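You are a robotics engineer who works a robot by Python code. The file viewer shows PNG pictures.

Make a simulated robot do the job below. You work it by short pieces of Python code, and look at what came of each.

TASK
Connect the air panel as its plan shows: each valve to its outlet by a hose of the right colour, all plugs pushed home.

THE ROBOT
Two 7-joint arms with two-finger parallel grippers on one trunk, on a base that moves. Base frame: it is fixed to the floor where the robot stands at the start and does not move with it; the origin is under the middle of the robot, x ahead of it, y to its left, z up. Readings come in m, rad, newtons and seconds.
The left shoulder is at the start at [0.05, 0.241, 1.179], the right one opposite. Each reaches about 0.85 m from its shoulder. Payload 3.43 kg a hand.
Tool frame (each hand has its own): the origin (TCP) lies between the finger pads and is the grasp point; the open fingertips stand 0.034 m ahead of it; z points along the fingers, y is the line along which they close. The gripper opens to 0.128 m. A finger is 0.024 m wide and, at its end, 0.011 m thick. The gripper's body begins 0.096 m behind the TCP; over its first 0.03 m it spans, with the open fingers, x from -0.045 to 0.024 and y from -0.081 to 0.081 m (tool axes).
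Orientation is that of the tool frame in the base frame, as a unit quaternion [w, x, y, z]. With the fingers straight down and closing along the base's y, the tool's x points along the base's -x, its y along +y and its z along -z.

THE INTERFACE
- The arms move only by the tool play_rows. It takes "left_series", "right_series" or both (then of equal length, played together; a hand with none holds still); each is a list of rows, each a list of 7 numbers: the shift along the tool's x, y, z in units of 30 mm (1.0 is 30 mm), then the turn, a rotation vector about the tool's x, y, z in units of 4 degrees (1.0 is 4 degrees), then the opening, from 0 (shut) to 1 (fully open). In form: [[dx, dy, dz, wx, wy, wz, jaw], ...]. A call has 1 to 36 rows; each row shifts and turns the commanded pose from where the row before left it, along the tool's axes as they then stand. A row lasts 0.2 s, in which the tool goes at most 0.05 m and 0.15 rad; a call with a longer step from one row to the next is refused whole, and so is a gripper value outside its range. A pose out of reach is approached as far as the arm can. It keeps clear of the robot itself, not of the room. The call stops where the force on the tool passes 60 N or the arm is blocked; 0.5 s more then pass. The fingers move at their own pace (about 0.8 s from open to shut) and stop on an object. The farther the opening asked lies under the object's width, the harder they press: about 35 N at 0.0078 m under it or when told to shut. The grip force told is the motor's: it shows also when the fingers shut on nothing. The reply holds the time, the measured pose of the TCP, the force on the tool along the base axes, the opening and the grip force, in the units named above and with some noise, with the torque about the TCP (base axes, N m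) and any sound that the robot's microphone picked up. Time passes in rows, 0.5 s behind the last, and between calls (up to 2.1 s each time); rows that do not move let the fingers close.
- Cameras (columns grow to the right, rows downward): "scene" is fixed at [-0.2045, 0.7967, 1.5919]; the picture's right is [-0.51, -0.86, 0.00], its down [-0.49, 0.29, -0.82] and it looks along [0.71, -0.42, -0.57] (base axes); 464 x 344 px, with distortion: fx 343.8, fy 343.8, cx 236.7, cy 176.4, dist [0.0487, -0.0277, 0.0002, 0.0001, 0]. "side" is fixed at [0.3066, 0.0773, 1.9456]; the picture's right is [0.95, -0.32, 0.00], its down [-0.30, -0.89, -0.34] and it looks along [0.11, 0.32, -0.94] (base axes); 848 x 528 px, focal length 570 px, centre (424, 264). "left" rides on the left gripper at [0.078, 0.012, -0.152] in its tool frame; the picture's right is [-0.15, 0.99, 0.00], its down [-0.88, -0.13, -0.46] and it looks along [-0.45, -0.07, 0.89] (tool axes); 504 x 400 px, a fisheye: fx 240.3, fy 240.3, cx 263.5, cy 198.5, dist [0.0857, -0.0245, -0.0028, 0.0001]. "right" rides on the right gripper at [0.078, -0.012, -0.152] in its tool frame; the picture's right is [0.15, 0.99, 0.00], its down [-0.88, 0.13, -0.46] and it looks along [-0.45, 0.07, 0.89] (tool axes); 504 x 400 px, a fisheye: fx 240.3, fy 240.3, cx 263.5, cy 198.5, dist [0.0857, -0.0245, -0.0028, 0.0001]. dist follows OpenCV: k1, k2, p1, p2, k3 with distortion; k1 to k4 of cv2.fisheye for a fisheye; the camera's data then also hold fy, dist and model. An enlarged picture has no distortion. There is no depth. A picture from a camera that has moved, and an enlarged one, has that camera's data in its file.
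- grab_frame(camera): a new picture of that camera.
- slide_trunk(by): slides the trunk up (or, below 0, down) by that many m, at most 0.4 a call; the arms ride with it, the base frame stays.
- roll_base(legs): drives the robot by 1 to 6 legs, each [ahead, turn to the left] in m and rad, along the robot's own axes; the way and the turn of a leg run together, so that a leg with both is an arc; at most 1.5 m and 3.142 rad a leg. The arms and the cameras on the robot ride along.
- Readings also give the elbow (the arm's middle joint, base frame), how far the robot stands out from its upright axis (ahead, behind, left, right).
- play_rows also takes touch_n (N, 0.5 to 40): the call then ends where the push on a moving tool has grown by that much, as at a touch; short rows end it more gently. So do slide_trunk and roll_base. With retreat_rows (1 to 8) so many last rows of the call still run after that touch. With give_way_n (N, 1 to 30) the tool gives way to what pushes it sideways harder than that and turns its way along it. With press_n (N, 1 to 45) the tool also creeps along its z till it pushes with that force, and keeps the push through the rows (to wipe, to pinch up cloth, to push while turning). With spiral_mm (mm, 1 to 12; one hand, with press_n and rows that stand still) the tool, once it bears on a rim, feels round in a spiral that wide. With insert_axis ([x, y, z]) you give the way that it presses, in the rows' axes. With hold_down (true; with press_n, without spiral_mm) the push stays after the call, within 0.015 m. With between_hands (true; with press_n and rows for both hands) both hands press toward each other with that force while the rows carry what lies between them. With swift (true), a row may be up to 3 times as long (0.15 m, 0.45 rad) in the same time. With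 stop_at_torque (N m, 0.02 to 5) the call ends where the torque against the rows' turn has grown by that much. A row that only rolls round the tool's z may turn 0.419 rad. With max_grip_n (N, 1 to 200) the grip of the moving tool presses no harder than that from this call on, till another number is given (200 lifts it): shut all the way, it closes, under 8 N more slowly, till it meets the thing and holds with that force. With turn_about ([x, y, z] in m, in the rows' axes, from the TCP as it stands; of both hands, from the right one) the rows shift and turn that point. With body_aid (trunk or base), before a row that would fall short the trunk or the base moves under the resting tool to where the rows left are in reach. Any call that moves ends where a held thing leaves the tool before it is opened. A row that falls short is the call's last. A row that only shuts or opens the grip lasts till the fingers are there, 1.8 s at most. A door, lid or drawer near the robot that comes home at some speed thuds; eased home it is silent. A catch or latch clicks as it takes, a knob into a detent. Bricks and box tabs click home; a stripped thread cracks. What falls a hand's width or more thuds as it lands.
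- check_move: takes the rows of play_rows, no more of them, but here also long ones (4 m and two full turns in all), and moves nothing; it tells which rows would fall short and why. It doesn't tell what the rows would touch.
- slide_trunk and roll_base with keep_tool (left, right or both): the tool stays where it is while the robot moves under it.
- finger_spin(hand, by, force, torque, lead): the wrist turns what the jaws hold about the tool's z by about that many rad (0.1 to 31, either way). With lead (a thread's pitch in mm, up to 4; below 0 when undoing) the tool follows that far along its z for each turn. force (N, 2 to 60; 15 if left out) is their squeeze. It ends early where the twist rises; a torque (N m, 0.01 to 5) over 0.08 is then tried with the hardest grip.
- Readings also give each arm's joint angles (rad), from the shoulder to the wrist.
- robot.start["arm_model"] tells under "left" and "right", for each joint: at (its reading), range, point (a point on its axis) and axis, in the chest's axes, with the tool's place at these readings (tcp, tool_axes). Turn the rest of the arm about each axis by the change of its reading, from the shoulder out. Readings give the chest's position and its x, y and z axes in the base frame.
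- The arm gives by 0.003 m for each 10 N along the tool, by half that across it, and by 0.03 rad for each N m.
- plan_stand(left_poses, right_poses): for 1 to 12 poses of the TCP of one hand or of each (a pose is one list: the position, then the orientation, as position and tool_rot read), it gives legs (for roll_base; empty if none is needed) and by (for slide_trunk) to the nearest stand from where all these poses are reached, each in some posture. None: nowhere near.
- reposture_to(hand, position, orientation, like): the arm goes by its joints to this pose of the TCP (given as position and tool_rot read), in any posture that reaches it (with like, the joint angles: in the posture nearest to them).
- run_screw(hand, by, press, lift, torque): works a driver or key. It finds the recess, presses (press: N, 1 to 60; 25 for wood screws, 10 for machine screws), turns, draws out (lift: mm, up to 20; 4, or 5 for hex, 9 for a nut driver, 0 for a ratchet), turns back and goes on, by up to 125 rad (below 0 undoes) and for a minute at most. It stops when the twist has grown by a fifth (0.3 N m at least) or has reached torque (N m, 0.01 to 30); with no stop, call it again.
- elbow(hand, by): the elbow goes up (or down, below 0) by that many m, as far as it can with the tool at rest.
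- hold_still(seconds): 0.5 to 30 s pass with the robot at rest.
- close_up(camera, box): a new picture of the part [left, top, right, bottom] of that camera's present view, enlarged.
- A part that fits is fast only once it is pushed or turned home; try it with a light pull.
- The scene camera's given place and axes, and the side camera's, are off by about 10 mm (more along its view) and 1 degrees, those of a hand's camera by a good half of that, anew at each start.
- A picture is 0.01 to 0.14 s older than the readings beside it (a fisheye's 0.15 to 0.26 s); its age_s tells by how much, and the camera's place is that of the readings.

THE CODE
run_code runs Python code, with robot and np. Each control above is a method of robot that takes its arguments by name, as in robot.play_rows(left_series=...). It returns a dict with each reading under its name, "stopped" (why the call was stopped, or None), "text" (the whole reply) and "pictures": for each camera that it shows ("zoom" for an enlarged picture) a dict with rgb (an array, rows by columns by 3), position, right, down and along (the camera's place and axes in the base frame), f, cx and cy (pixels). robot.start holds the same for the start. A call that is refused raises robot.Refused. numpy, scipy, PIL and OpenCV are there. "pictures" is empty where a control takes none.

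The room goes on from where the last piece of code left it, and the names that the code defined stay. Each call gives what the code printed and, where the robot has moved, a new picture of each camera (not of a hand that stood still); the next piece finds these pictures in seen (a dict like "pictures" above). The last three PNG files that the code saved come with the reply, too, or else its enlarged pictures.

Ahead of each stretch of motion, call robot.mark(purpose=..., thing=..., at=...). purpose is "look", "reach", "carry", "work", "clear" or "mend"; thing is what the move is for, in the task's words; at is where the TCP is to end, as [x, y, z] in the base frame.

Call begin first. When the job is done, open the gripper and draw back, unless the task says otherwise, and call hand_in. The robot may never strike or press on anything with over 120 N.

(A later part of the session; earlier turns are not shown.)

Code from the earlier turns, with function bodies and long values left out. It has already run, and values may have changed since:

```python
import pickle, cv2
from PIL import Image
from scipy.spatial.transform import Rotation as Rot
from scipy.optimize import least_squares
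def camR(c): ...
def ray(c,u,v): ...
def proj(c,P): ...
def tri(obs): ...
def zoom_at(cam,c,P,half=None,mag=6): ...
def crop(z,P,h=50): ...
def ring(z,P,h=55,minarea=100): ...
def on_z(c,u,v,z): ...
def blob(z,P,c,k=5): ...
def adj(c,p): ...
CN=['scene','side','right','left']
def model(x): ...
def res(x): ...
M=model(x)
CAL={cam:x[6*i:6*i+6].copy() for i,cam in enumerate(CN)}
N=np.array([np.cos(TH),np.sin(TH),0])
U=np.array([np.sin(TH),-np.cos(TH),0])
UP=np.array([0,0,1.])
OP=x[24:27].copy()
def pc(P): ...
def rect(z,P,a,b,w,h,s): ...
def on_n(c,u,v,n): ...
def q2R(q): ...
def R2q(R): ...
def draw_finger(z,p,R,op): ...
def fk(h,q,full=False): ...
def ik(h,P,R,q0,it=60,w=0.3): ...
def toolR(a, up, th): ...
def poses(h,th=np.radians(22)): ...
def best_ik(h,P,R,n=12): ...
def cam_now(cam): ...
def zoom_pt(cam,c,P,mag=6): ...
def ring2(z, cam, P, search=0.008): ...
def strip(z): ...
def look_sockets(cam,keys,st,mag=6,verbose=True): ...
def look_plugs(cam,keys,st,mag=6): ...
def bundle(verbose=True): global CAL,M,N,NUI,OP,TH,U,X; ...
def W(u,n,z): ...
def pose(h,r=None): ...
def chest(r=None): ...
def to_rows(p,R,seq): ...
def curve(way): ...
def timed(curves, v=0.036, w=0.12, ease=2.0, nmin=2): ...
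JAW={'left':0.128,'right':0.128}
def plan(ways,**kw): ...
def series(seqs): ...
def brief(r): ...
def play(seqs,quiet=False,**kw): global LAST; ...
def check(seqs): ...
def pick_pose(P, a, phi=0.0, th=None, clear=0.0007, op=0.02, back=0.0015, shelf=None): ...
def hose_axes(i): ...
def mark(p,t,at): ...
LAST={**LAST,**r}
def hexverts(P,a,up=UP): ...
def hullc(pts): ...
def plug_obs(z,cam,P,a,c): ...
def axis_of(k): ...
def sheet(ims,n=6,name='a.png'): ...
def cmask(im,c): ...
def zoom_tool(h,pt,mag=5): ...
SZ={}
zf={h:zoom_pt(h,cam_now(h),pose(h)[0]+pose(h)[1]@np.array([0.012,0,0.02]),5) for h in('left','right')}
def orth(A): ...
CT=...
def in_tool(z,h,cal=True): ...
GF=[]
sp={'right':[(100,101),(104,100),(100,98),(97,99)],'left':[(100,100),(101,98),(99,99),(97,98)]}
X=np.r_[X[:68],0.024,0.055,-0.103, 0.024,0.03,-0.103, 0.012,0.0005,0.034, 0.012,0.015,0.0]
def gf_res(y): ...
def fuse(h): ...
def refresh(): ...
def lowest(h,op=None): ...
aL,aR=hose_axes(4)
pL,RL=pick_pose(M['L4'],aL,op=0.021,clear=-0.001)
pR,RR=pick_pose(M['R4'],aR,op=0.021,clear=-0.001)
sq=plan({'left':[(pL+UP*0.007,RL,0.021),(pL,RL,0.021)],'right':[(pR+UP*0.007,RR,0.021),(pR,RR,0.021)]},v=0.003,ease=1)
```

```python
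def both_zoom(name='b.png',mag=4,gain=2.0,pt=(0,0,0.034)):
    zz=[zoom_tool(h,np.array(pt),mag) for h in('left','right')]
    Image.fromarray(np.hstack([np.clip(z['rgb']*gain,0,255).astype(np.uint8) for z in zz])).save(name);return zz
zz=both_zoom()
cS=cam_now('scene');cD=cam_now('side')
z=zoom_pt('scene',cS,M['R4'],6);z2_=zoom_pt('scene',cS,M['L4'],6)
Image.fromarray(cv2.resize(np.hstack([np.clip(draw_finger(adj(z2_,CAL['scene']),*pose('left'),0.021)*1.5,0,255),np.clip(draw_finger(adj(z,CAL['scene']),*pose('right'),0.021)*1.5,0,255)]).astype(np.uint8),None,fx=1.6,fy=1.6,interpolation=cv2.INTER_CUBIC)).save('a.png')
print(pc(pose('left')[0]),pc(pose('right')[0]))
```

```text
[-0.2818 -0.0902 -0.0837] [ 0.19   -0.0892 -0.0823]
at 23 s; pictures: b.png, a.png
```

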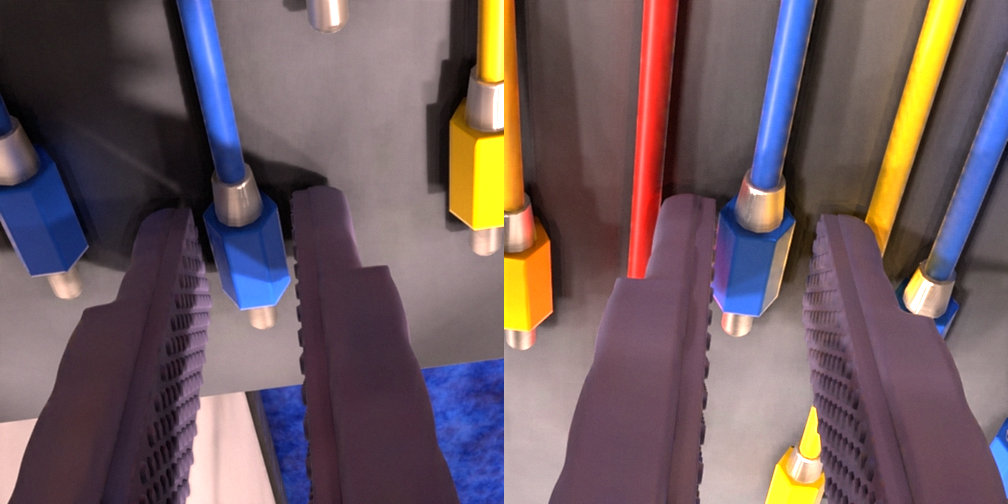

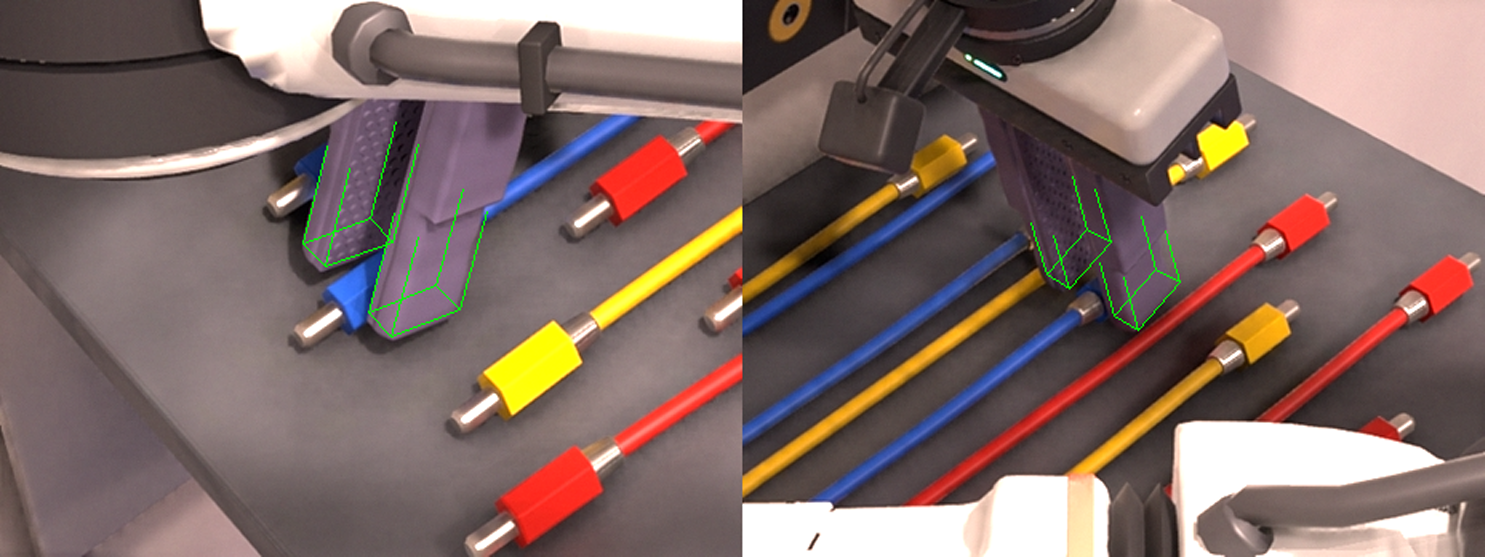

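```python
def cam_of(z,h):
    # hand camera placed by the fused tool pose
    p,R=pose(h);c=dict(z);c['position']=p+R@CT[h][0];c['right'],c['down'],c['along']=CT[h][1]@R.T;return c
def fit_plug(z,P,a,c,free,show=None,iters=3):
    # edge fit of the hex body's silhouette; z calibrated camera; free: list of directions
    P=np.array(P,float);f=cv2.GaussianBlur(z['rgb'],(0,0),1.2).astype(np.float32)+4
    s=f.sum(2);ch={'red':(f[...,0]-f[...,1])/s,'yellow':(f[...,0]*.5+f[...,1]*.5-f[...,2])/s,'blue':(f[...,2]-f[...,0])/s}[c]
    ch=np.clip(ch,0.04 if c!='red' else 0.08,0.2 if c=='blue' else 0.3)
    def samples(P):
        h=cv2.convexHull(np.float32(proj(z,hexverts(P,a))))[:,0];cc=h.mean(0);pts=[];ns=[]
        for p,q in zip(h,np.roll(h,-1,0)):
            L=np.linalg.norm(q-p)
            if L<3: continue
            n=np.array([q[1]-p[1],p[0]-q[0]])/L;n*=np.sign(n@(p-cc))
            for t in np.arange(1,L,2.0): pts.append(p+(q-p)*t/L);ns.append(n)
        return np.array(pts),np.array(ns)
    pts,ns=samples(P);uv0=proj(z,P)[0];J=np.array([(proj(z,P+d*0.001)[0]-uv0) for d in free])
    def score(o):
        a_=np.float32(pts+o@J-ns*2.5);b_=np.float32(pts+o@J+ns*2.5)
        return (cv2.remap(ch,a_[None,:,0],a_[None,:,1],1)-cv2.remap(ch,b_[None,:,0],b_[None,:,1],1)).mean()
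    best=np.zeros(2)
    for rg,stp in ((6,0.4),(0.5,0.1)):
        G=[best+np.array([i,j]) for i in np.arange(-rg,rg+1e-6,stp) for j in np.arange(-rg,rg+1e-6,stp)]
        sc=[score(g) for g in G];best=G[int(np.argmax(sc))]
    P=P+(best[0]*free[0]+best[1]*free[1])*0.001
    im=np.clip(z['rgb']*1.8,0,255).astype(np.uint8);cv2.polylines(im,[np.int32(np.round(hullc(proj(z,hexverts(P,a)))[2]))],True,(0,255,0),1)
    if show is not None: show.append(crop({**z,'rgb':im},P,130))
    return P,max(sc)
def see_plug(h,P,a,c,show=None,mag=5):
    z=adj(cam_of(zoom_pt(h,cam_now(h),P,mag),h),CAL[h])
    Q,s=fit_plug(z,P,a,c,[U,N],show);print(h,'plug moved by',np.round((Q-P)@np.c_[U,N,UP]*1000,1),'score %.3f'%s);return Q
sh=[];QL=see_plug('left',M['L4'],aL,'blue',sh);QR=see_plug('right',M['R4'],aR,'blue',sh);sheet(sh,2)
pL,RL=pick_pose(QL,aL,op=0.021,clear=-0.001);pR,RR=pick_pose(QR,aR,op=0.021,clear=-0.001)
print((pL-pose('left')[0])@np.c_[U,N,UP],(pR-pose('right')[0])@np.c_[U,N,UP])
```

```text
left plug moved by [2.7 0.5 0. ] score 0.112
right plug moved by [0.7 0.2 0. ] score 0.052
[ 0.0017  0.0005 -0.0047] [ 0.     -0.002  -0.0061]
at 23 s; pictures: a.png
```

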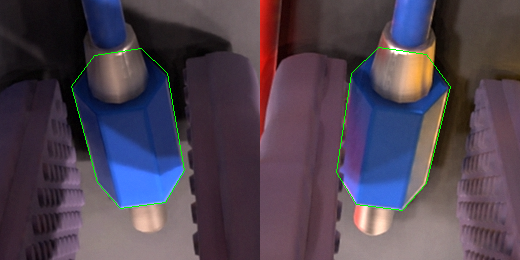

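```python
pL,RL=pick_pose((QL+M['L4'])/2,aL,op=0.021,clear=-0.0012,back=0.003);pR,RR=pick_pose(QR,aR,op=0.021,clear=-0.0012,back=0.003)
sq=plan({'left':[(pL+UP*0.0045,RL,0.021),(pL,RL,0.021)],'right':[(pR+UP*0.006,RR,0.021),(pR,RR,0.021)]},v=0.002,ease=1)
r=play(sq,touch_n=4)
refresh();print(lowest('left'),lowest('right'))
sh=[];QL=see_plug('left',M['L4'],aL,'blue',sh);QR=see_plug('right',M['R4'],aR,'blue',sh);sheet(sh,2)
```

```text
left rows 6 err mm [-0.4  0.7  2. ] rot deg [ 0.12  0.22 -0.41]
right rows 6 err mm [ 0.  -1.3  2.2] rot deg [-0.01 -0.25 -0.13]
t 24.5 stopped: stopped in row 6 (right hand): the force on the tool changed by as much as was asked; the commanded pose now lies on the row's line, as far along as the tool got
  left pc [-280.3905  -89.2394  -86.5941] F(u,n,z) [ 0.1 -0.2 -0.3] T [-0.03, -0.01, 0.01] open 0.0205 grip 0.0 q [ 1.44  0.71 -1.92  1.62 -1.91  1.47 -0.52]
  right pc [188.5503 -92.5012 -86.3941] F(u,n,z) [-0.1 -0.1 -0.9] T [0.01, 0.02, -0.01] open 0.0208 grip 0.1 q [ 1.6   0.2  -2.18  1.39 -1.6   1.33 -0.42]
  > left joints allow a turn about the tool's z of: [2.443, -3.665]
  > right joints allow a turn about the tool's z of: [3.491, -2.443]
  > stopped in row 6 (right hand): the force on the tool changed by as much as was asked; the commanded pose now lies on the row's line, as far along as the tool got
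0.7995374538757598 0.8001015841239765
left plug moved by [ 2.  -0.3  0. ] score 0.117
right plug moved by [ 0.3 -0.4  0. ] score 0.072
at 24 s; pictures: scene, right, left, side, a.png
```

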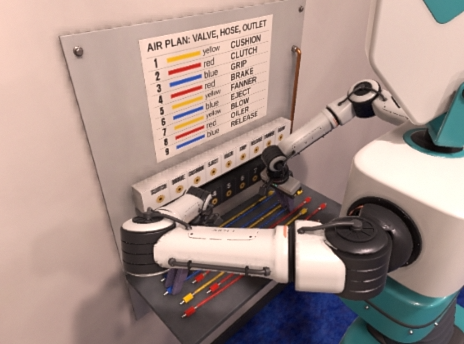

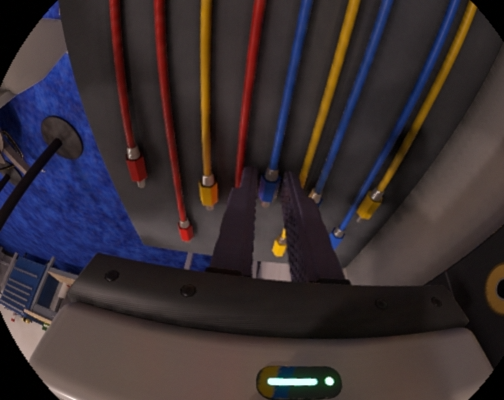

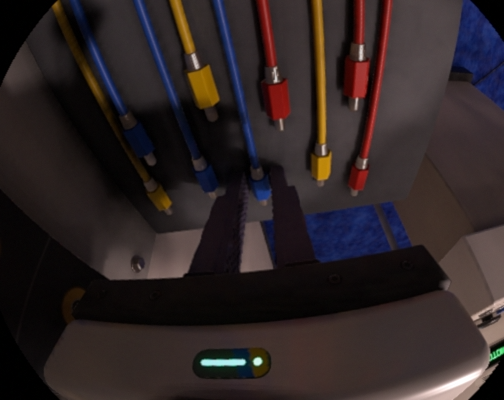

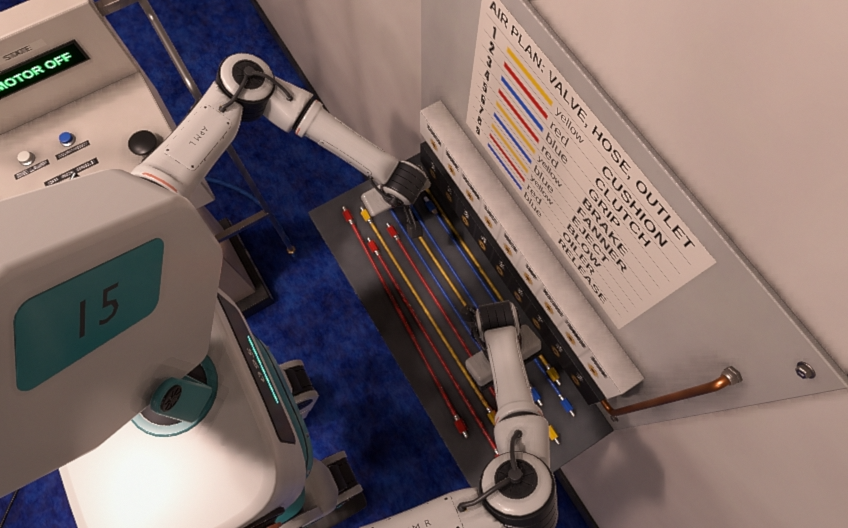

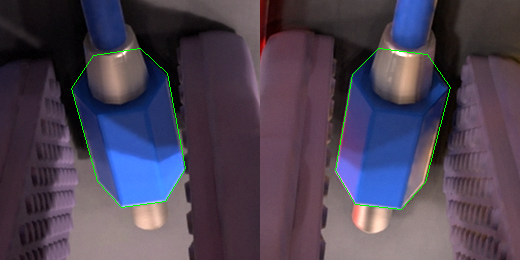

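```python
SHELF=0.7996
G0={h:pose(h) for h in('left','right')}
sq={h:[(pose(h)[0]+UP*0.0004,pose(h)[1],0.0)]*3 for h in('left','right')}
r=play(sq)
refresh();print(lowest('left'),lowest('right'))
zz=both_zoom(mag=6)
cS=cam_now('scene')
z=zoom_pt('scene',cS,M['R4'],6);z2_=zoom_pt('scene',cS,M['L4'],6)
Image.fromarray(cv2.resize(np.hstack([np.clip(z2_['rgb']*1.5,0,255),np.clip(z['rgb']*1.5,0,255)]).astype(np.uint8),None,fx=1.6,fy=1.6,interpolation=cv2.INTER_CUBIC)).save('a.png')
```

```text
left rows 3 err mm [-0.1  1.   0. ] rot deg [ 0.08  0.03 -0.04]
right rows 3 err mm [ 0.1 -0.1 -0.3] rot deg [-0.01 -0.05 -0.04]
t 25.6 stopped: None
  left pc [-280.2932  -89.2626  -86.5941] F(u,n,z) [-0.1 -0.4  1.1] T [0.0, -0.01, 0.03] open 0.0145 grip 34.4 q [ 1.44  0.72 -1.92  1.62 -1.91  1.47 -0.52]
  right pc [188.5503 -92.5012 -86.3941] F(u,n,z) [ 0.  -0.3 -0.4] T [0.0, -0.01, 0.02] open 0.0146 grip 34.9 q [ 1.6   0.2  -2.18  1.39 -1.6   1.33 -0.42]
  > left joints allow a turn about the tool's z of: [2.443, -3.665]
  > right joints allow a turn about the tool's z of: [3.491, -2.443]
0.7995328256668572 0.8001024230796405
at 26 s; pictures: scene, right, left, side, b.png, a.png
```

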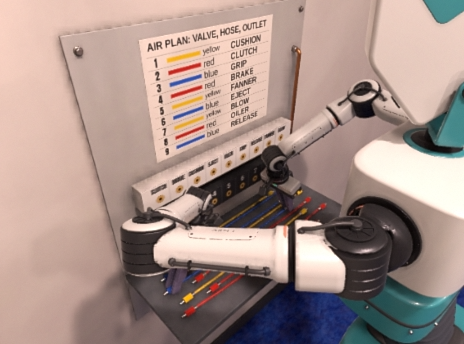

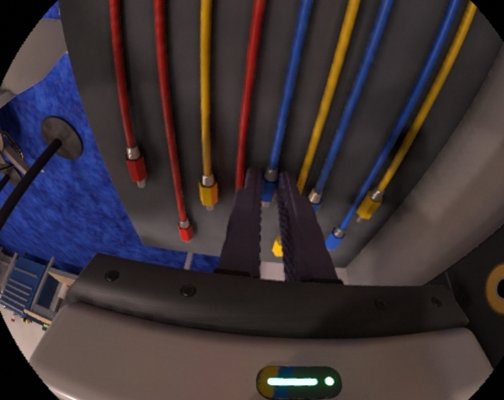

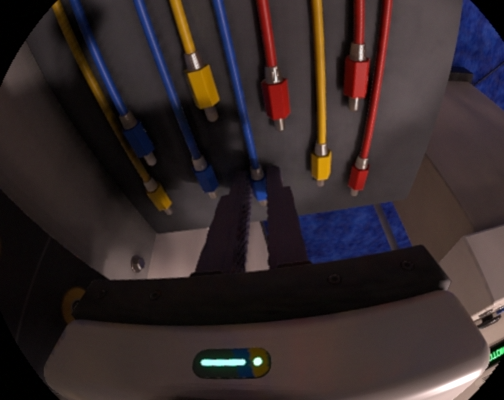

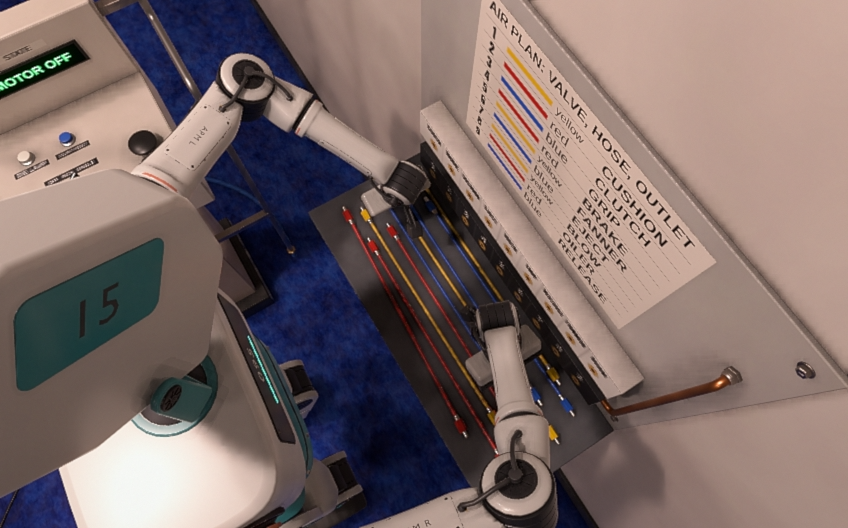

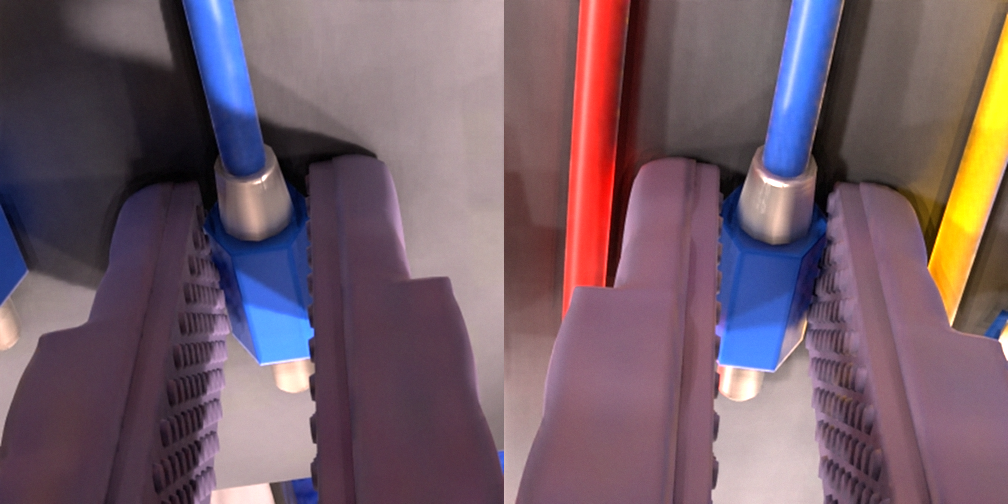

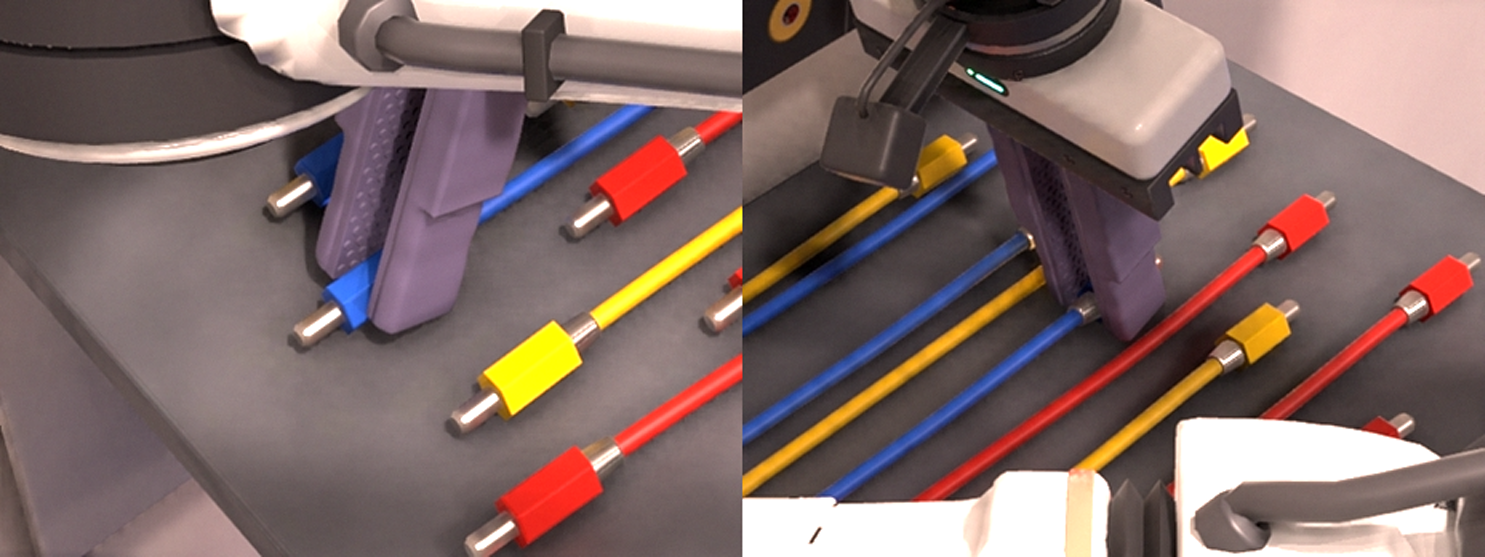

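```python
from scipy.spatial import cKDTree
def boxpts(x0,x1,y0,y1,z0,z1,d=0.012):
    g=[np.linspace(a,b,max(2,int(np.ceil((b-a)/d))+1)) for a,b in((x0,x1),(y0,y1),(z0,z1))]
    P=np.array(np.meshgrid(*g)).reshape(3,-1).T
    return P[(np.isclose(P,[x0,y0,z0])|np.isclose(P,[x1,y1,z1])).any(1)]
def grip_pts(h,op):
    o=op/2;cy=CT[h][0][1];an=np.linspace(0,2*np.pi,20,endpoint=False)
    fing=np.vstack([boxpts(-.012,.012,o,o+.011,-.008,.034),boxpts(-.012,.012,-o-.011,-o,-.008,.034),boxpts(-.013,.013,o,o+.018,-.096,-.008),boxpts(-.013,.013,-o-.018,-o,-.096,-.008)])
    body=np.vstack([boxpts(-.025,.025,-.067,.067,-.17,-.096),boxpts(-.047,-.024,-.022,.022,-.15,-.096),boxpts(.06,.105,cy-.022,cy+.022,-.185,-.14)]
      +[np.c_[.045*np.cos(an),.045*np.sin(an),np.full(20,zz)] for zz in(-.18,-.195)]+[np.c_[.058*np.cos(an),.058*np.sin(an),np.full(20,zz)] for zz in(-.21,-.236,-.26,-.28)])
    return fing,body
def env_dist(P):
    c=(P-OP)@np.c_[U,N,UP];d=[]
    for lo,hi in (((-.29,0,-.023),(.29,.04,.053)),((-.29,0,.083),(.29,.04,.157)),((-.6,.038,-1),(.6,.1,1)),((-.36,-.243,-.2),(.36,.04,SHELF-OP[2]))):
        q=np.maximum(np.array(lo)-c,c-np.array(hi));d.append((np.linalg.norm(np.maximum(q,0),axis=1)+np.minimum(q.max(1),0)).min())
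    return np.array(d)
def clearance(sq):
    n=len(next(iter(sq.values())));out={h:[] for h in sq};gg=[]
    for i in range(n):
        Ws={}
        for h in('left','right'):
            p,R,j=sq[h][i] if h in sq else pose(h)+(JAW[h],)
            f,b=grip_pts(h,max(j,0.015));f=f@R.T+p;b=b@R.T+p;Ws[h]=np.vstack([f,b])
            if h in sq: out[h].append(np.r_[env_dist(f)[:3].min(),env_dist(f)[3],env_dist(b).min()])
        gg.append(cKDTree(Ws['left']).query(Ws['right'])[0].min())
    for h in sq: print(h,'min clearance mm finger-panel, finger-shelf, body:',np.round(np.min(out[h],0)*1000,1),'rows',np.argmin(out[h],0))
    print('hand-hand mm',round(min(gg)*1000),'row',int(np.argmin(gg)),'of',n)
GR={}
def set_grasp(h,Q,a,ps=None):
    p,R=ps or pose(h);g=R.T@(Q-p);at=R.T@a;print(h,'plug in tool mm',g*1000,'axis',at,'lean',np.degrees(np.arctan2(at[2],-at[0])))
    g[1]=0;at[1]=0;GR[h]=(g,at/np.linalg.norm(at))
def hand_for(h,P,a,up):
    g,at=GR[h];R=toolR(a,up,np.arctan2(at[2],-at[0]));return P-R@g,R
def plug_of(h,ps=None):
    p,R=ps or pose(h);return p+R@GR[h][0],R@GR[h][1]
set_grasp('left',QL,aL,G0['left']);set_grasp('right',QR,aR,G0['right'])
def upr(deg): d=np.radians(deg);return UP*np.cos(d)+U*np.sin(d)   # + leans to the right
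def pre_pose(h,k,roll,gap=0.010): return hand_for(h,M[k]-N*(0.025+gap),N,upr(roll))
def carry_ways(tg,gap=0.010,lift=0.085,nmid=None):
    ways={};P={h:plug_of(h) for h in tg}
    mid0=(P['left'][0]+P['right'][0])/2;e=P['right'][0]-P['left'][0];half=np.linalg.norm(e)/2;e/=2*half
    T={h:M[tg[h][0]]-N*(0.025+gap) for h in tg};mid1=(T['left']+T['right'])/2
    nm=min(pc(mid0)[1],-0.085) if nmid is None else nmid
    for h,s in(('left',-1),('right',1)):
        def ax(b): b=np.radians(b);return s*U*np.cos(b)+N*np.sin(b)
        k,roll=tg[h];w=[]
        w.append(hand_for(h,mid0+s*e*(half-0.002)+UP*0.03,P[h][1],UP))
        c=pc(mid0);c1=pc(mid1)
        w.append(hand_for(h,W(c[0]*.9+c1[0]*.1+s*(half-0.012),nm,mid0[2]+lift),ax(12),UP))
        w.append(hand_for(h,W(c[0]*.5+c1[0]*.5+s*0.19,(nm-0.085)/2,(mid0[2]+lift+0.03)*.45+T[h][2]*.55),ax(50),upr(roll*.3)))
        w.append(hand_for(h,T[h]-N*0.03+s*U*0.012,ax(86),upr(roll*.9)))
        w.append(hand_for(h,T[h],N,upr(roll)))
        ways[h]=[(p,R,0.0) for p,R in w]
    return ways
def chord(sq):
    o=[]
    for l,r_ in zip(sq['left'],sq['right']):
        a,b=plug_of('left',l[:2]),plug_of('right',r_[:2]);d=np.linalg.norm(a[0]-a[1]*.022-b[0]+b[1]*.022)
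        be=np.arccos(np.clip(-a[1]@b[1],-1,1))/2;o.append(round((0.457*np.sinc(be/np.pi)-d)*1000))
    print('slack mm',o)
tg={'left':('O4',-5),'right':('V6',15)}
sq=plan(carry_ways(tg),v=0.03,w=0.11);clearance(sq);chord(sq);check(sq)
```

```text
left plug in tool mm [-2.6968  0.3133 32.8257] axis [-0.9259  0.0064  0.3777] lean 22.191799924425016
right plug in tool mm [-2.9524  0.5955 33.5295] axis [-0.9259  0.0015  0.3778] lean 22.197665112060022
left min clearance mm finger-panel, finger-shelf, body: [26.1  7.1 23.4] rows [18  0  1]
right min clearance mm finger-panel, finger-shelf, body: [26.4  7.7 24.9] rows [18  0  1]
hand-hand mm 53 row 18 of 19
slack mm [3, 6, 12, 19, 26, 31, 35, 38, 40, 42, 46, 57, 71, 87, 102, 116, 126, 128, 128]
every row is in reach
at 26 s; pictures: scene, side
```

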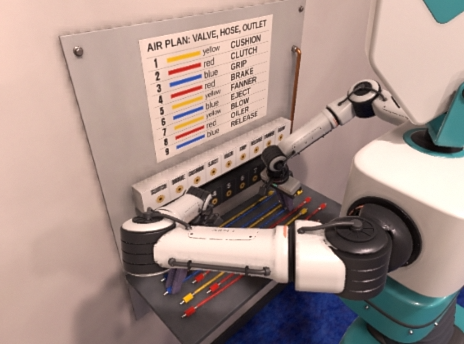

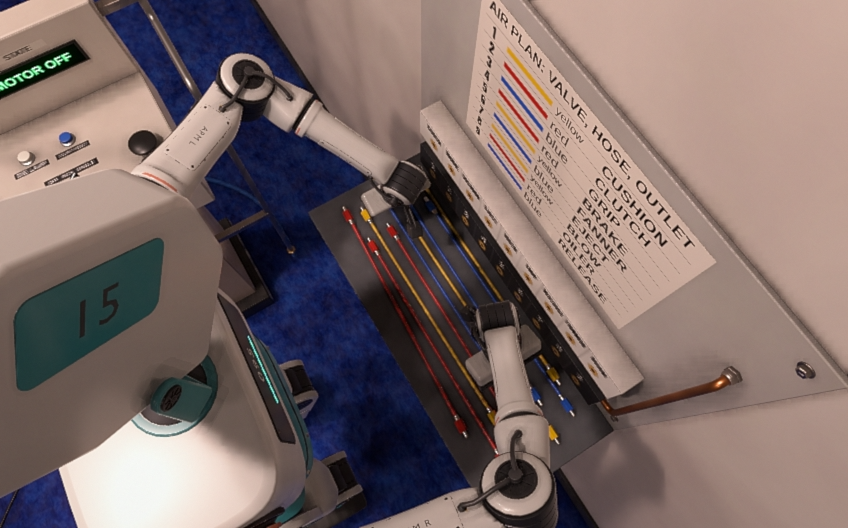

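```python
mark('carry','blue hose',sq['right'][-1][0])
full=sq
r=play({h:s[:9] for h,s in full.items()})
```

```text
left rows 9 err mm [-0.8  0.1  1.7] rot deg [-0.27  0.3   0.13]
right rows 9 err mm [ 1.  -0.   0.5] rot deg [0.13 0.64 0.52]
t 28.0 stopped: None
  left pc [-224.1708  -99.2016   71.1059] F(u,n,z) [ 0.2  0.1 -0.6] T [0.0, 0.0, 0.03] open 0.0145 grip 34.5 q [ 1.73  0.8  -1.8   2.02 -1.85  1.62 -0.99]
  right pc [ 167.8058 -100.2159   26.8059] F(u,n,z) [-0.1  0.8  0.9] T [-0.05, 0.0, -0.01] open 0.0146 grip 35.1 q [ 1.88  0.37 -2.12  1.85 -1.74  1.29 -0.83]
  > left joints allow a turn about the tool's z of: [1.92, -4.189]
  > right joints allow a turn about the tool's z of: [3.84, -2.094]
at 28 s; pictures: scene, right, left, side
```

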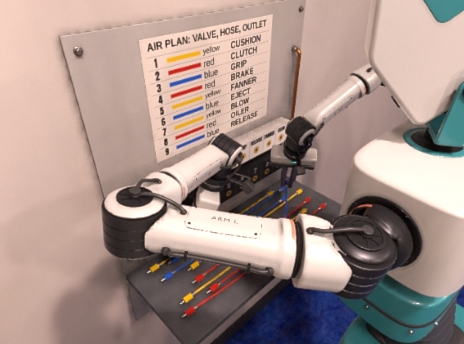

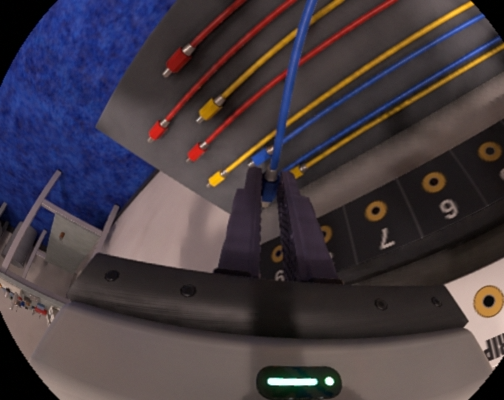

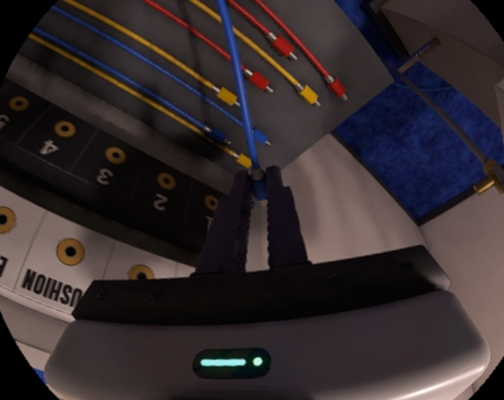

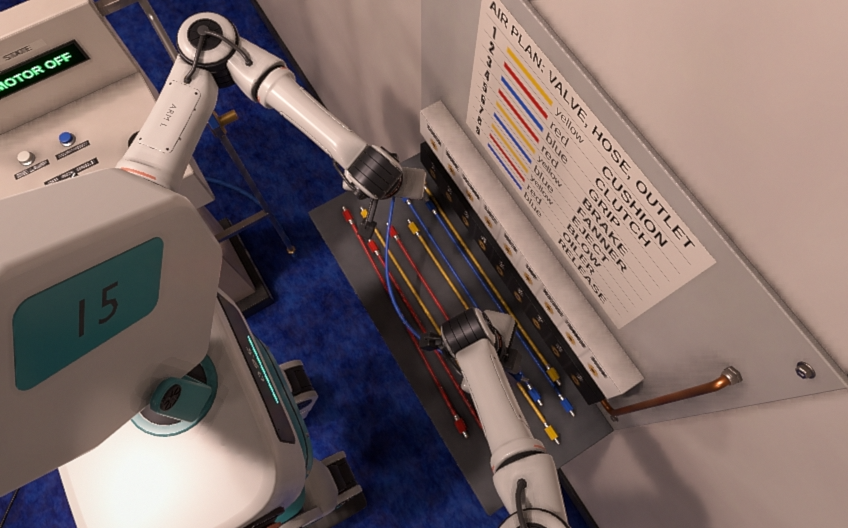

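```python
ST=4
look_sockets('right',['V5','V6','V7','O6'],ST,mag=4);look_sockets('left',['V2','V3','V4','V5','O2'],ST,mag=4)
refresh()
r=play({h:s[9:] for h,s in full.items()})
```

```text
right V5(-0.3,-0.3,r10.5) V6(-0.3,-0.1,r10.6) V7(-0.2,0.2,r10.5) O6(-0.8,0.2,r10.3)
left V2(-1.5,-0.9,r10.4) V3(-1.6,-1.1,r10.6) V4(-1.7,-1.4,r10.6) V5(-1.9,-1.4,r10.6)
left rows 10 err mm [-1.1  1.  -1. ] rot deg [ 0.41 -0.59 -0.13]
right rows 10 err mm [-0.5  0.8  0.1] rot deg [-0.11  0.18 -0.45]
t 30.5 stopped: None
  left pc [-63.7308 -49.0213 138.3059] F(u,n,z) [ 0.7 -0.2 -0.5] T [0.02, -0.02, 0.04] open 0.0145 grip 34.8 q [ 1.78  0.57 -1.65  1.84 -1.75  1.38 -1.77]
  right pc [ 67.2787 -49.614   29.0059] F(u,n,z) [-0.1  0.5 -0.3] T [0.0, -0.04, 0.0] open 0.0146 grip 34.1 q [ 1.81  0.42 -2.06  1.77 -1.8   0.8  -1.66]
  > left joints allow a turn about the tool's z of: [1.222, -5.061]
  > right joints allow a turn about the tool's z of: [4.887, -1.396]
at 31 s; pictures: scene, right, left, side, 403_zoom.png, 404_zoom.png, 405_zoom.png
```

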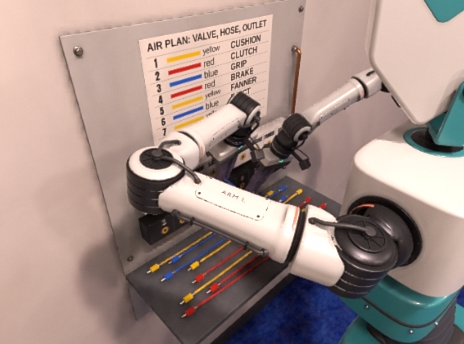

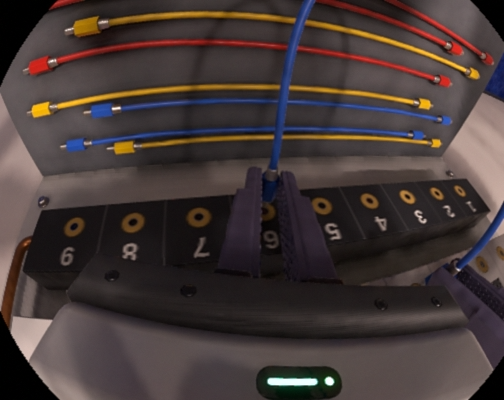

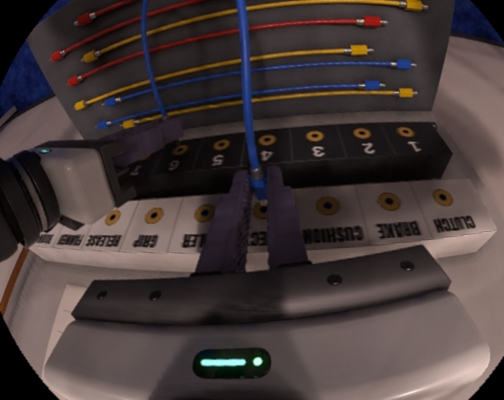

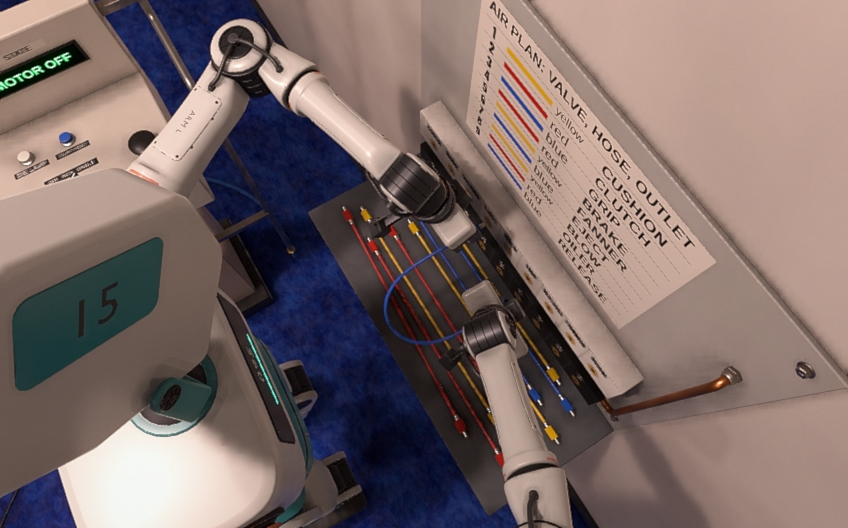

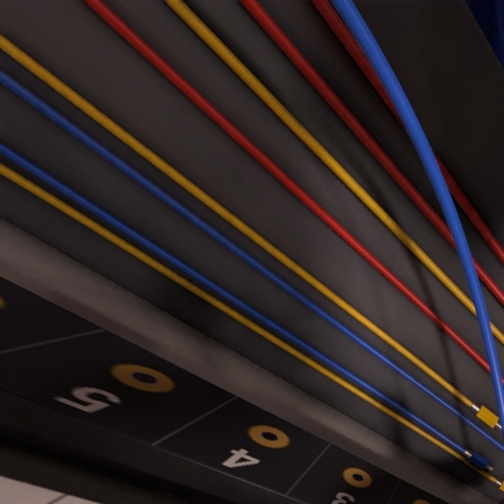

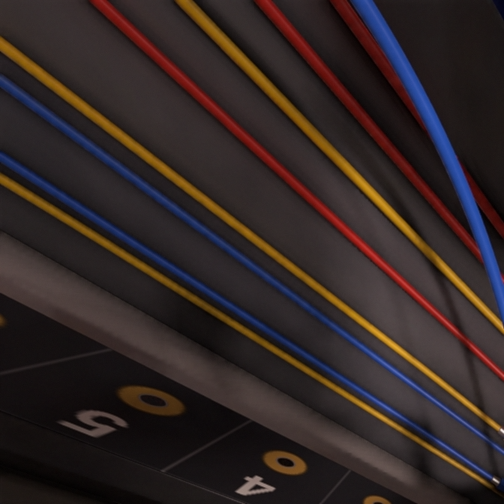

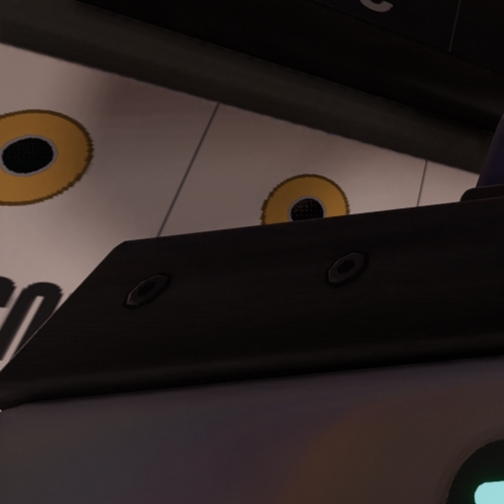

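```python
ST=5
look_sockets('right',['V2','V3','V4','V5','V7','V8','V9'],ST,mag=4);look_sockets('left',['V1','V2','V3','V4','V5','O1','O2','O3','O6','O7'],ST,mag=4)
bundle()
def resect(h,keys,mag=4,verbose=True):
    # tool pose from the socket rings seen by the hand camera (with the reading as a prior)
    refresh_one(h);c=cam_now(h);obs=[]
    for k in keys:
        z=zoom_pt(h,c,M[k],mag)
        if z is None: continue
        o=ring2(z,h,M[k],search=0.006)
        if o is not None: obs.append((k,z,o[0]))
    p,R=pose(h)
    def cam(z,y):
        R2=Rot.from_rotvec(y[3:]).as_matrix()@R;cc=dict(z);cc['position']=p+y[:3]+R2@CT[h][0];cc['right'],cc['down'],cc['along']=CT[h][1]@R2.T;return adj(cc,CAL[h])
    def rs(y): return np.concatenate([(proj(cam(z,y),M[k])[0]-uv)/0.7 for k,z,uv in obs]+[y[:3]/0.0009,y[3:]/0.002])
    so=least_squares(rs,np.zeros(6),loss='soft_l1',f_scale=2,x_scale=1e-3);y=so.x
    LAST[h+'_position']=p+y[:3];LAST[h+'_tool_rot']=R2q(Rot.from_rotvec(y[3:]).as_matrix()@R)
    if verbose: print(h,'resect',[o[0] for o in obs],'shift mm',np.round(y[:3]@np.c_[U,N,UP]*1000,2),'rot mrad',np.round(y[3:]*1000,1),'rms',round(float(np.sqrt(np.mean(so.fun[:-6]**2))),2) if obs else None)
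def refresh_one(h):
    if LAST.get(h+'_fused')!=LAST['time']:
        p,R=fuse(h);LAST[h+'_position']=p;LAST[h+'_tool_rot']=R2q(R);LAST[h+'_fused']=LAST['time']
def refresh():
    for h in('left','right'): refresh_one(h)
resect('right',['V3','V4','V5','V7','V8','V9']);resect('left',['V2','V3','V4','V5','O1','O2','O3','O6'])
def circ(P,a,r,n=40):
    b=np.cross(a,[0.3,0.2,0.9]);b/=np.linalg.norm(b);c=np.cross(a,b);an=np.linspace(0,2*np.pi,n);return P+r*(np.cos(an)[:,None]*b+np.sin(an)[:,None]*c)
def overlay(z,h,k=None,gain=2.0):
    im=np.clip(z['rgb']*gain,0,255).astype(np.uint8);P,a=plug_of(h);R=pose(h)[1]
    v=hexverts(P,a,-R[:,2]);uv=np.int32(np.round(proj(z,v)))
    for i in range(6):
        for p,q in((i,(i+1)%6),(i+6,(i+1)%6+6),(i,i+6)): cv2.line(im,tuple(uv[p]),tuple(uv[q]),(0,255,0),1)
    for t,rr in((0.0235,0.0035),(-0.022,0.004)): cv2.polylines(im,[np.int32(np.round(proj(z,circ(P+a*t,a,rr))))],True,(0,255,255),1)
    if k:
        for rr in(0.0105,0.0035): cv2.polylines(im,[np.int32(np.round(proj(z,circ(M[k],N,rr))))],True,(255,0,255),1)
    return im
def hand_zoom(h,P,mag=6): return adj(cam_of(zoom_pt(h,cam_now(h),P,mag),h),CAL[h])
Image.fromarray(np.hstack([overlay(hand_zoom(h,plug_of(h)[0]+N*0.01),h,tg[h][0]) for h in('left','right')])).save('a.png')
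def other_view(cam,h,k=None,mag=6):
    P=plug_of(h)[0];z=zoom_pt(cam,cam_now(cam),P,mag)
    if z is None: return np.zeros((480,480,3),np.uint8)
    z=adj(cam_of(z,cam) if cam in CT else z,CAL[cam])
    z={**z,'rgb':cv2.resize(z['rgb'],None,fx=2,fy=2,interpolation=cv2.INTER_CUBIC),'f':z['f']*2,'cx':z['cx']*2+.5,'cy':z['cy']*2+.5}
    return crop({**z,'rgb':overlay(z,h,k,1.6)},P,200)
Image.fromarray(np.hstack([other_view('right','left','O4'),other_view('scene','left','O4'),other_view('scene','right','V6')])).save('b.png')
for h in tg: print(h,(plug_of(h)[0]-M[tg[h][0]])@np.c_[U,N,UP]*1000,plug_of(h)[1]@np.c_[U,N,UP])
```

```text
right V2(-2.1,0.6,r10.7) V3(-1.8,0.7,r10.7) V4(-1.8,0.8,r10.6) V5(-1.5,0.6,r10.5) V7(-1.2,0.7,r10.5) V8(-0.9,0.7,r10.5) V9(-0.6,0.6,r10.6)
left V1(1.2,-1.0,r10.7) V2(1.3,-1.1,r10.7) V3(1.6,-1.0,r10.7) V4(1.7,-1.2,r10.7) V5(1.9,-1.3,r10.6) O1(1.4,-0.8,r10.3) O2(1.5,-0.8,r10.3) O3(1.8,-0.9,r10.3) O6(2.2,-1.2,r10.3) O7(2.3,-1.4,r10.4)
[[ 0.0068 -0.0017  0.0092  0.0049 -0.0004  0.005 ]
 [-0.0037 -0.0015  0.0045  0.0057 -0.      0.0108]
 [-0.0036 -0.002   0.0029  0.0019  0.0045 -0.0033]
 [ 0.0041 -0.0008 -0.0028  0.0035  0.0051 -0.0083]]
panel [ 0.5507  0.3645  0.9233  0.2331  0.06    0.11   -0.0001  0.8069] 
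sigma [0.0003 0.0003 0.0008 0.0009 0.     0.0001 0.0001 0.0009]
cam sig [0.0002 0.0005 0.0006 0.0009 0.001  0.0009 0.0002 0.0005 0.0006 0.0009 0.001  0.0009]
{(0, 'scene'): 0.72, (0, 'side'): 0.47, (0, 'right'): 0.71, (0, 'left'): 0.43, (1, 'right'): 0.44, (1, 'left'): 0.46, (2, 'right'): 0.73, (2, 'left'): 0.8, (3, 'right'): 0.84, (3, 'left'): 0.64, (4, 'right'): 0.51, (4, 'left'): 0.27, (5, 'right'): 0.35, (5, 'left'): 0.39}
nui max [0.0016 0.0009 0.0017 0.0021 0.0027 0.0028]
right resect ['V3', 'V4', 'V5', 'V7', 'V8', 'V9'] shift mm [ 0.45  0.29 -0.41] rot mrad [-0.6 -0.1  1.6] rms 0.22
left resect ['V2', 'V3', 'V4', 'V5', 'O1', 'O2', 'O3', 'O6'] shift mm [-1.    0.45  0.67] rot mrad [-0.2  0.6  1. ] rms 0.24
left [ -0.779  -32.8546  -0.7226] [-0.     1.     0.006]
right [ -0.0732 -33.7623  -0.6609] [ 0.0042  1.     -0.0007]
at 31 s; pictures: a.png, b.png
```

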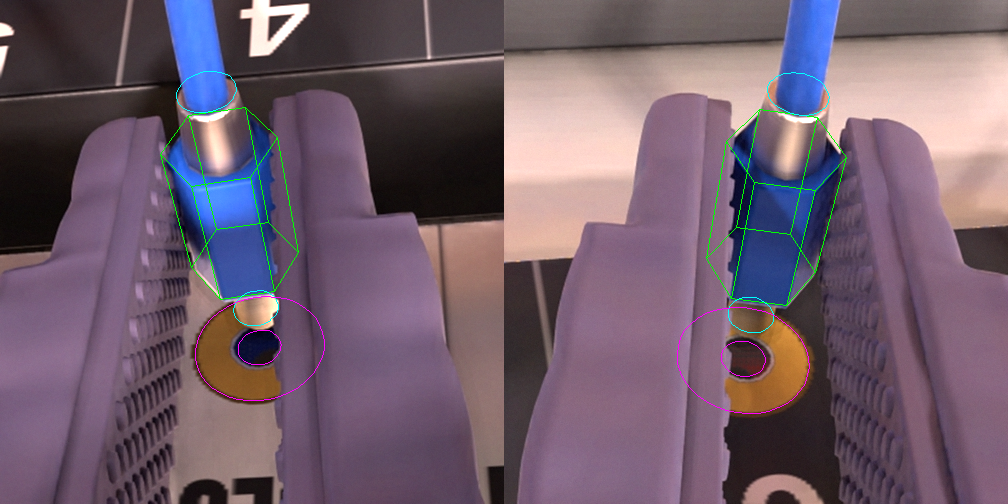

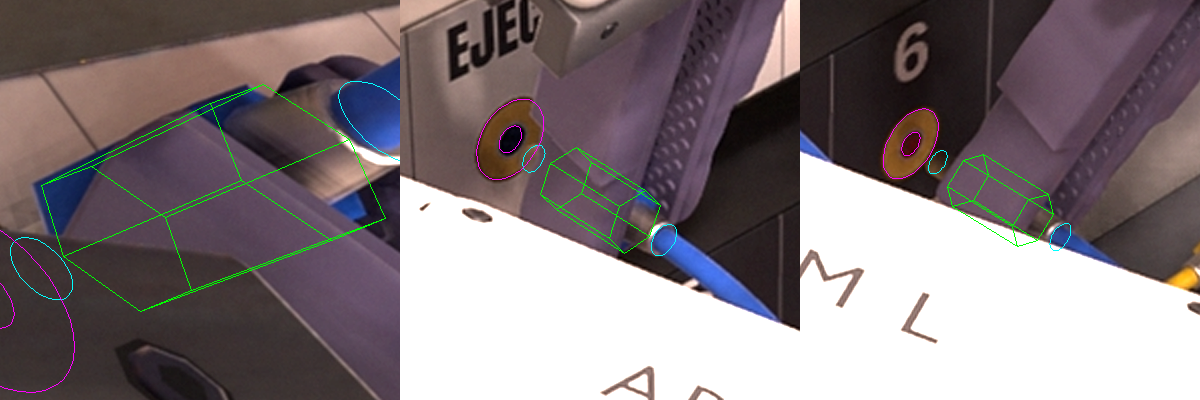

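```python
def plug_state(h):
    P,a=plug_of(h);k=tg[h][0];d=(P-M[k])@np.c_[U,N,UP]*1000
    print(h,k,'off u %.1f z %.1f  tip depth %.1f'%(d[0],d[2],d[1]+25),'axis',np.round(a@np.c_[U,N,UP],3))
def at_depth(h,dep,du=0,dz=0):
    k,roll=tg[h];return hand_for(h,M[k]+N*(dep-0.025)+U*du+UP*dz,N,upr(roll))+(0.0,)
mark('work','blue hose plug into valve 6',at_depth('right',0.013)[0])
sq={'right':[at_depth('right',d) for d in(-0.006,-0.003,-0.001,0.001,0.003,0.005,0.007,0.009,0.011,0.0125)]}
r=play(sq,touch_n=6)
resect('right',['V4','V5','V7','V8']);plug_state('right')
Image.fromarray(np.hstack([overlay(hand_zoom('right',plug_of('right')[0]+N*0.01),'right','V6'),cv2.resize(other_view('scene','right','V6'),(504,504))])).save('a.png')
```

```text
right rows 10 err mm [ 0.6 -7.4  1.1] rot deg [-0.36 -0.36  0.06]
t 33.4 stopped: stopped in row 9 (right hand): the force on the tool changed by as much as was asked; the commanded pose now lies on the row's line, as far along as the tool got
  left pc [-62.4611 -47.8698 139.6202] F(u,n,z) [-0.4 -0.3  0.1] T [0.03, 0.0, -0.03] open 0.0145 grip 35.3 q [ 1.78  0.57 -1.65  1.84 -1.75  1.38 -1.77]
  right pc [ 68.3682 -35.3475  30.0202] F(u,n,z) [-0.2 -0.4 -0.2] T [-0.01, 0.0, 0.04] open 0.0146 grip 35.3 q [ 1.8   0.4  -2.05  1.7  -1.75  0.81 -1.74]
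  > right joints allow a turn about the tool's z of: [4.887, -1.222]
  > stopped in row 9 (right hand): the force on the tool changed by as much as was asked; the commanded pose now lies on the row's line, as far along as the tool got
right resect ['V4', 'V5', 'V7', 'V8'] shift mm [ 0.02  0.4  -0.3 ] rot mrad [ 0.  -0.   0.9] rms 0.36
right V6 off u -0.1 z 0.3  tip depth 5.9 axis [-0.002  1.    -0.005]
at 33 s; pictures: scene, right, side, a.png
```

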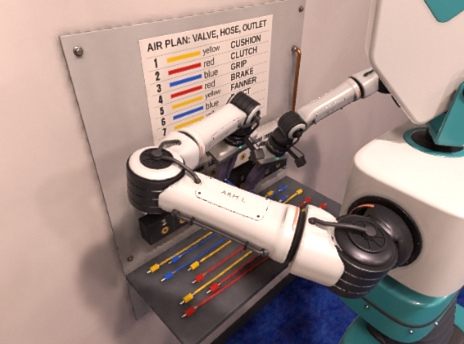

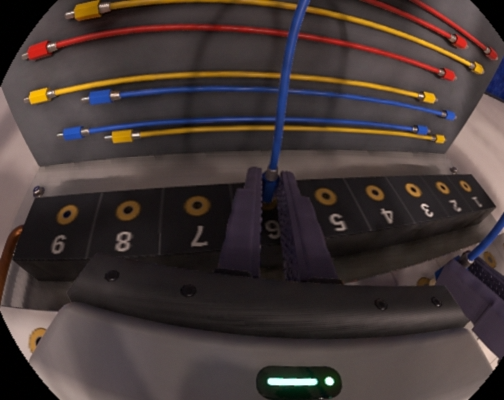

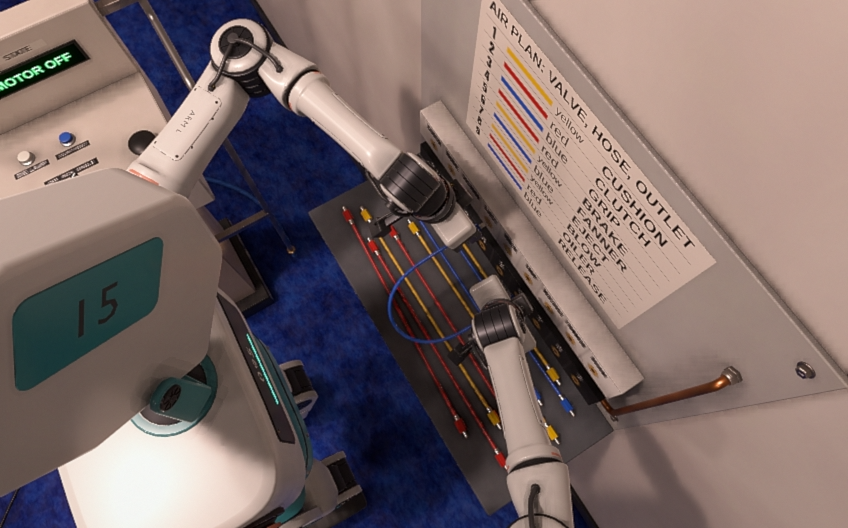

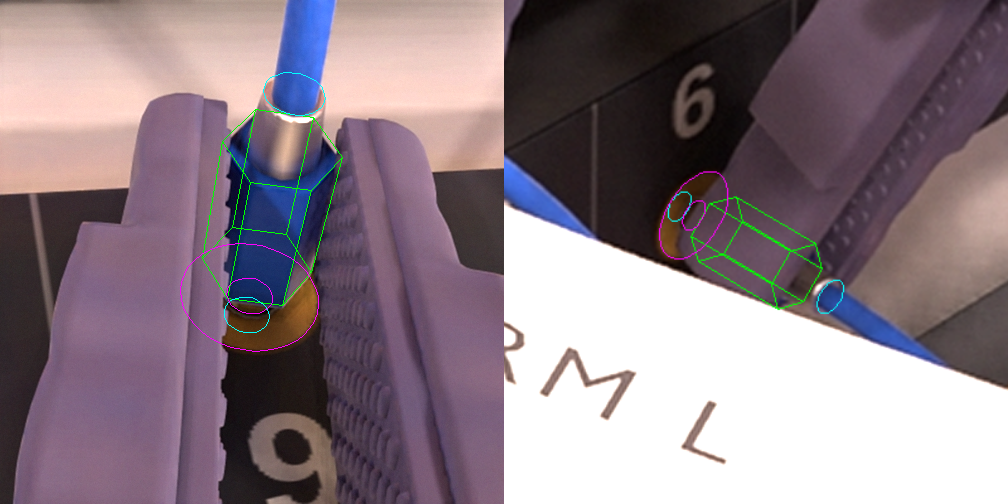

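```python
def along(h,ds,jaw=0.0):
    p,R=pose(h);return [(p+N*d,R,jaw) for d in ds]
r=play({'right':along('right',np.arange(1,9)*0.0017)},touch_n=25)
resect('right',['V4','V5','V7','V8']);plug_state('right')
Image.fromarray(np.hstack([overlay(hand_zoom('right',plug_of('right')[0]+N*0.01),'right','V6'),cv2.resize(other_view('scene','right','V6'),(504,504))])).save('a.png')
```

```text
right rows 8 err mm [-0.4 -7.7  1.3] rot deg [-0.75 -0.1   0.34]
t 35.3 stopped: None
  left pc [-61.2872 -50.7179 140.6202] F(u,n,z) [-1.  -0.2  0. ] T [0.03, -0.01, -0.01] open 0.0145 grip 35.0 q [ 1.78  0.57 -1.65  1.84 -1.75  1.38 -1.77]
  right pc [ 67.1221 -28.4739  30.6202] F(u,n,z) [  1.1 -13.2   3. ] T [-0.05, 0.22, -0.01] open 0.0146 grip 35.0 q [ 1.79  0.39 -2.04  1.66 -1.7   0.82 -1.8 ]
  > right joints allow a turn about the tool's z of: [4.887, -1.222]
  > heard: snap
right resect ['V4', 'V5', 'V7', 'V8'] shift mm [ 0.84  0.65 -0.63] rot mrad [ 0.7  0.2 -0.4] rms 0.35
right V6 off u -0.0 z 0.5  tip depth 12.0 axis [-0.006  1.    -0.017]
at 35 s; pictures: scene, right, side, a.png
```

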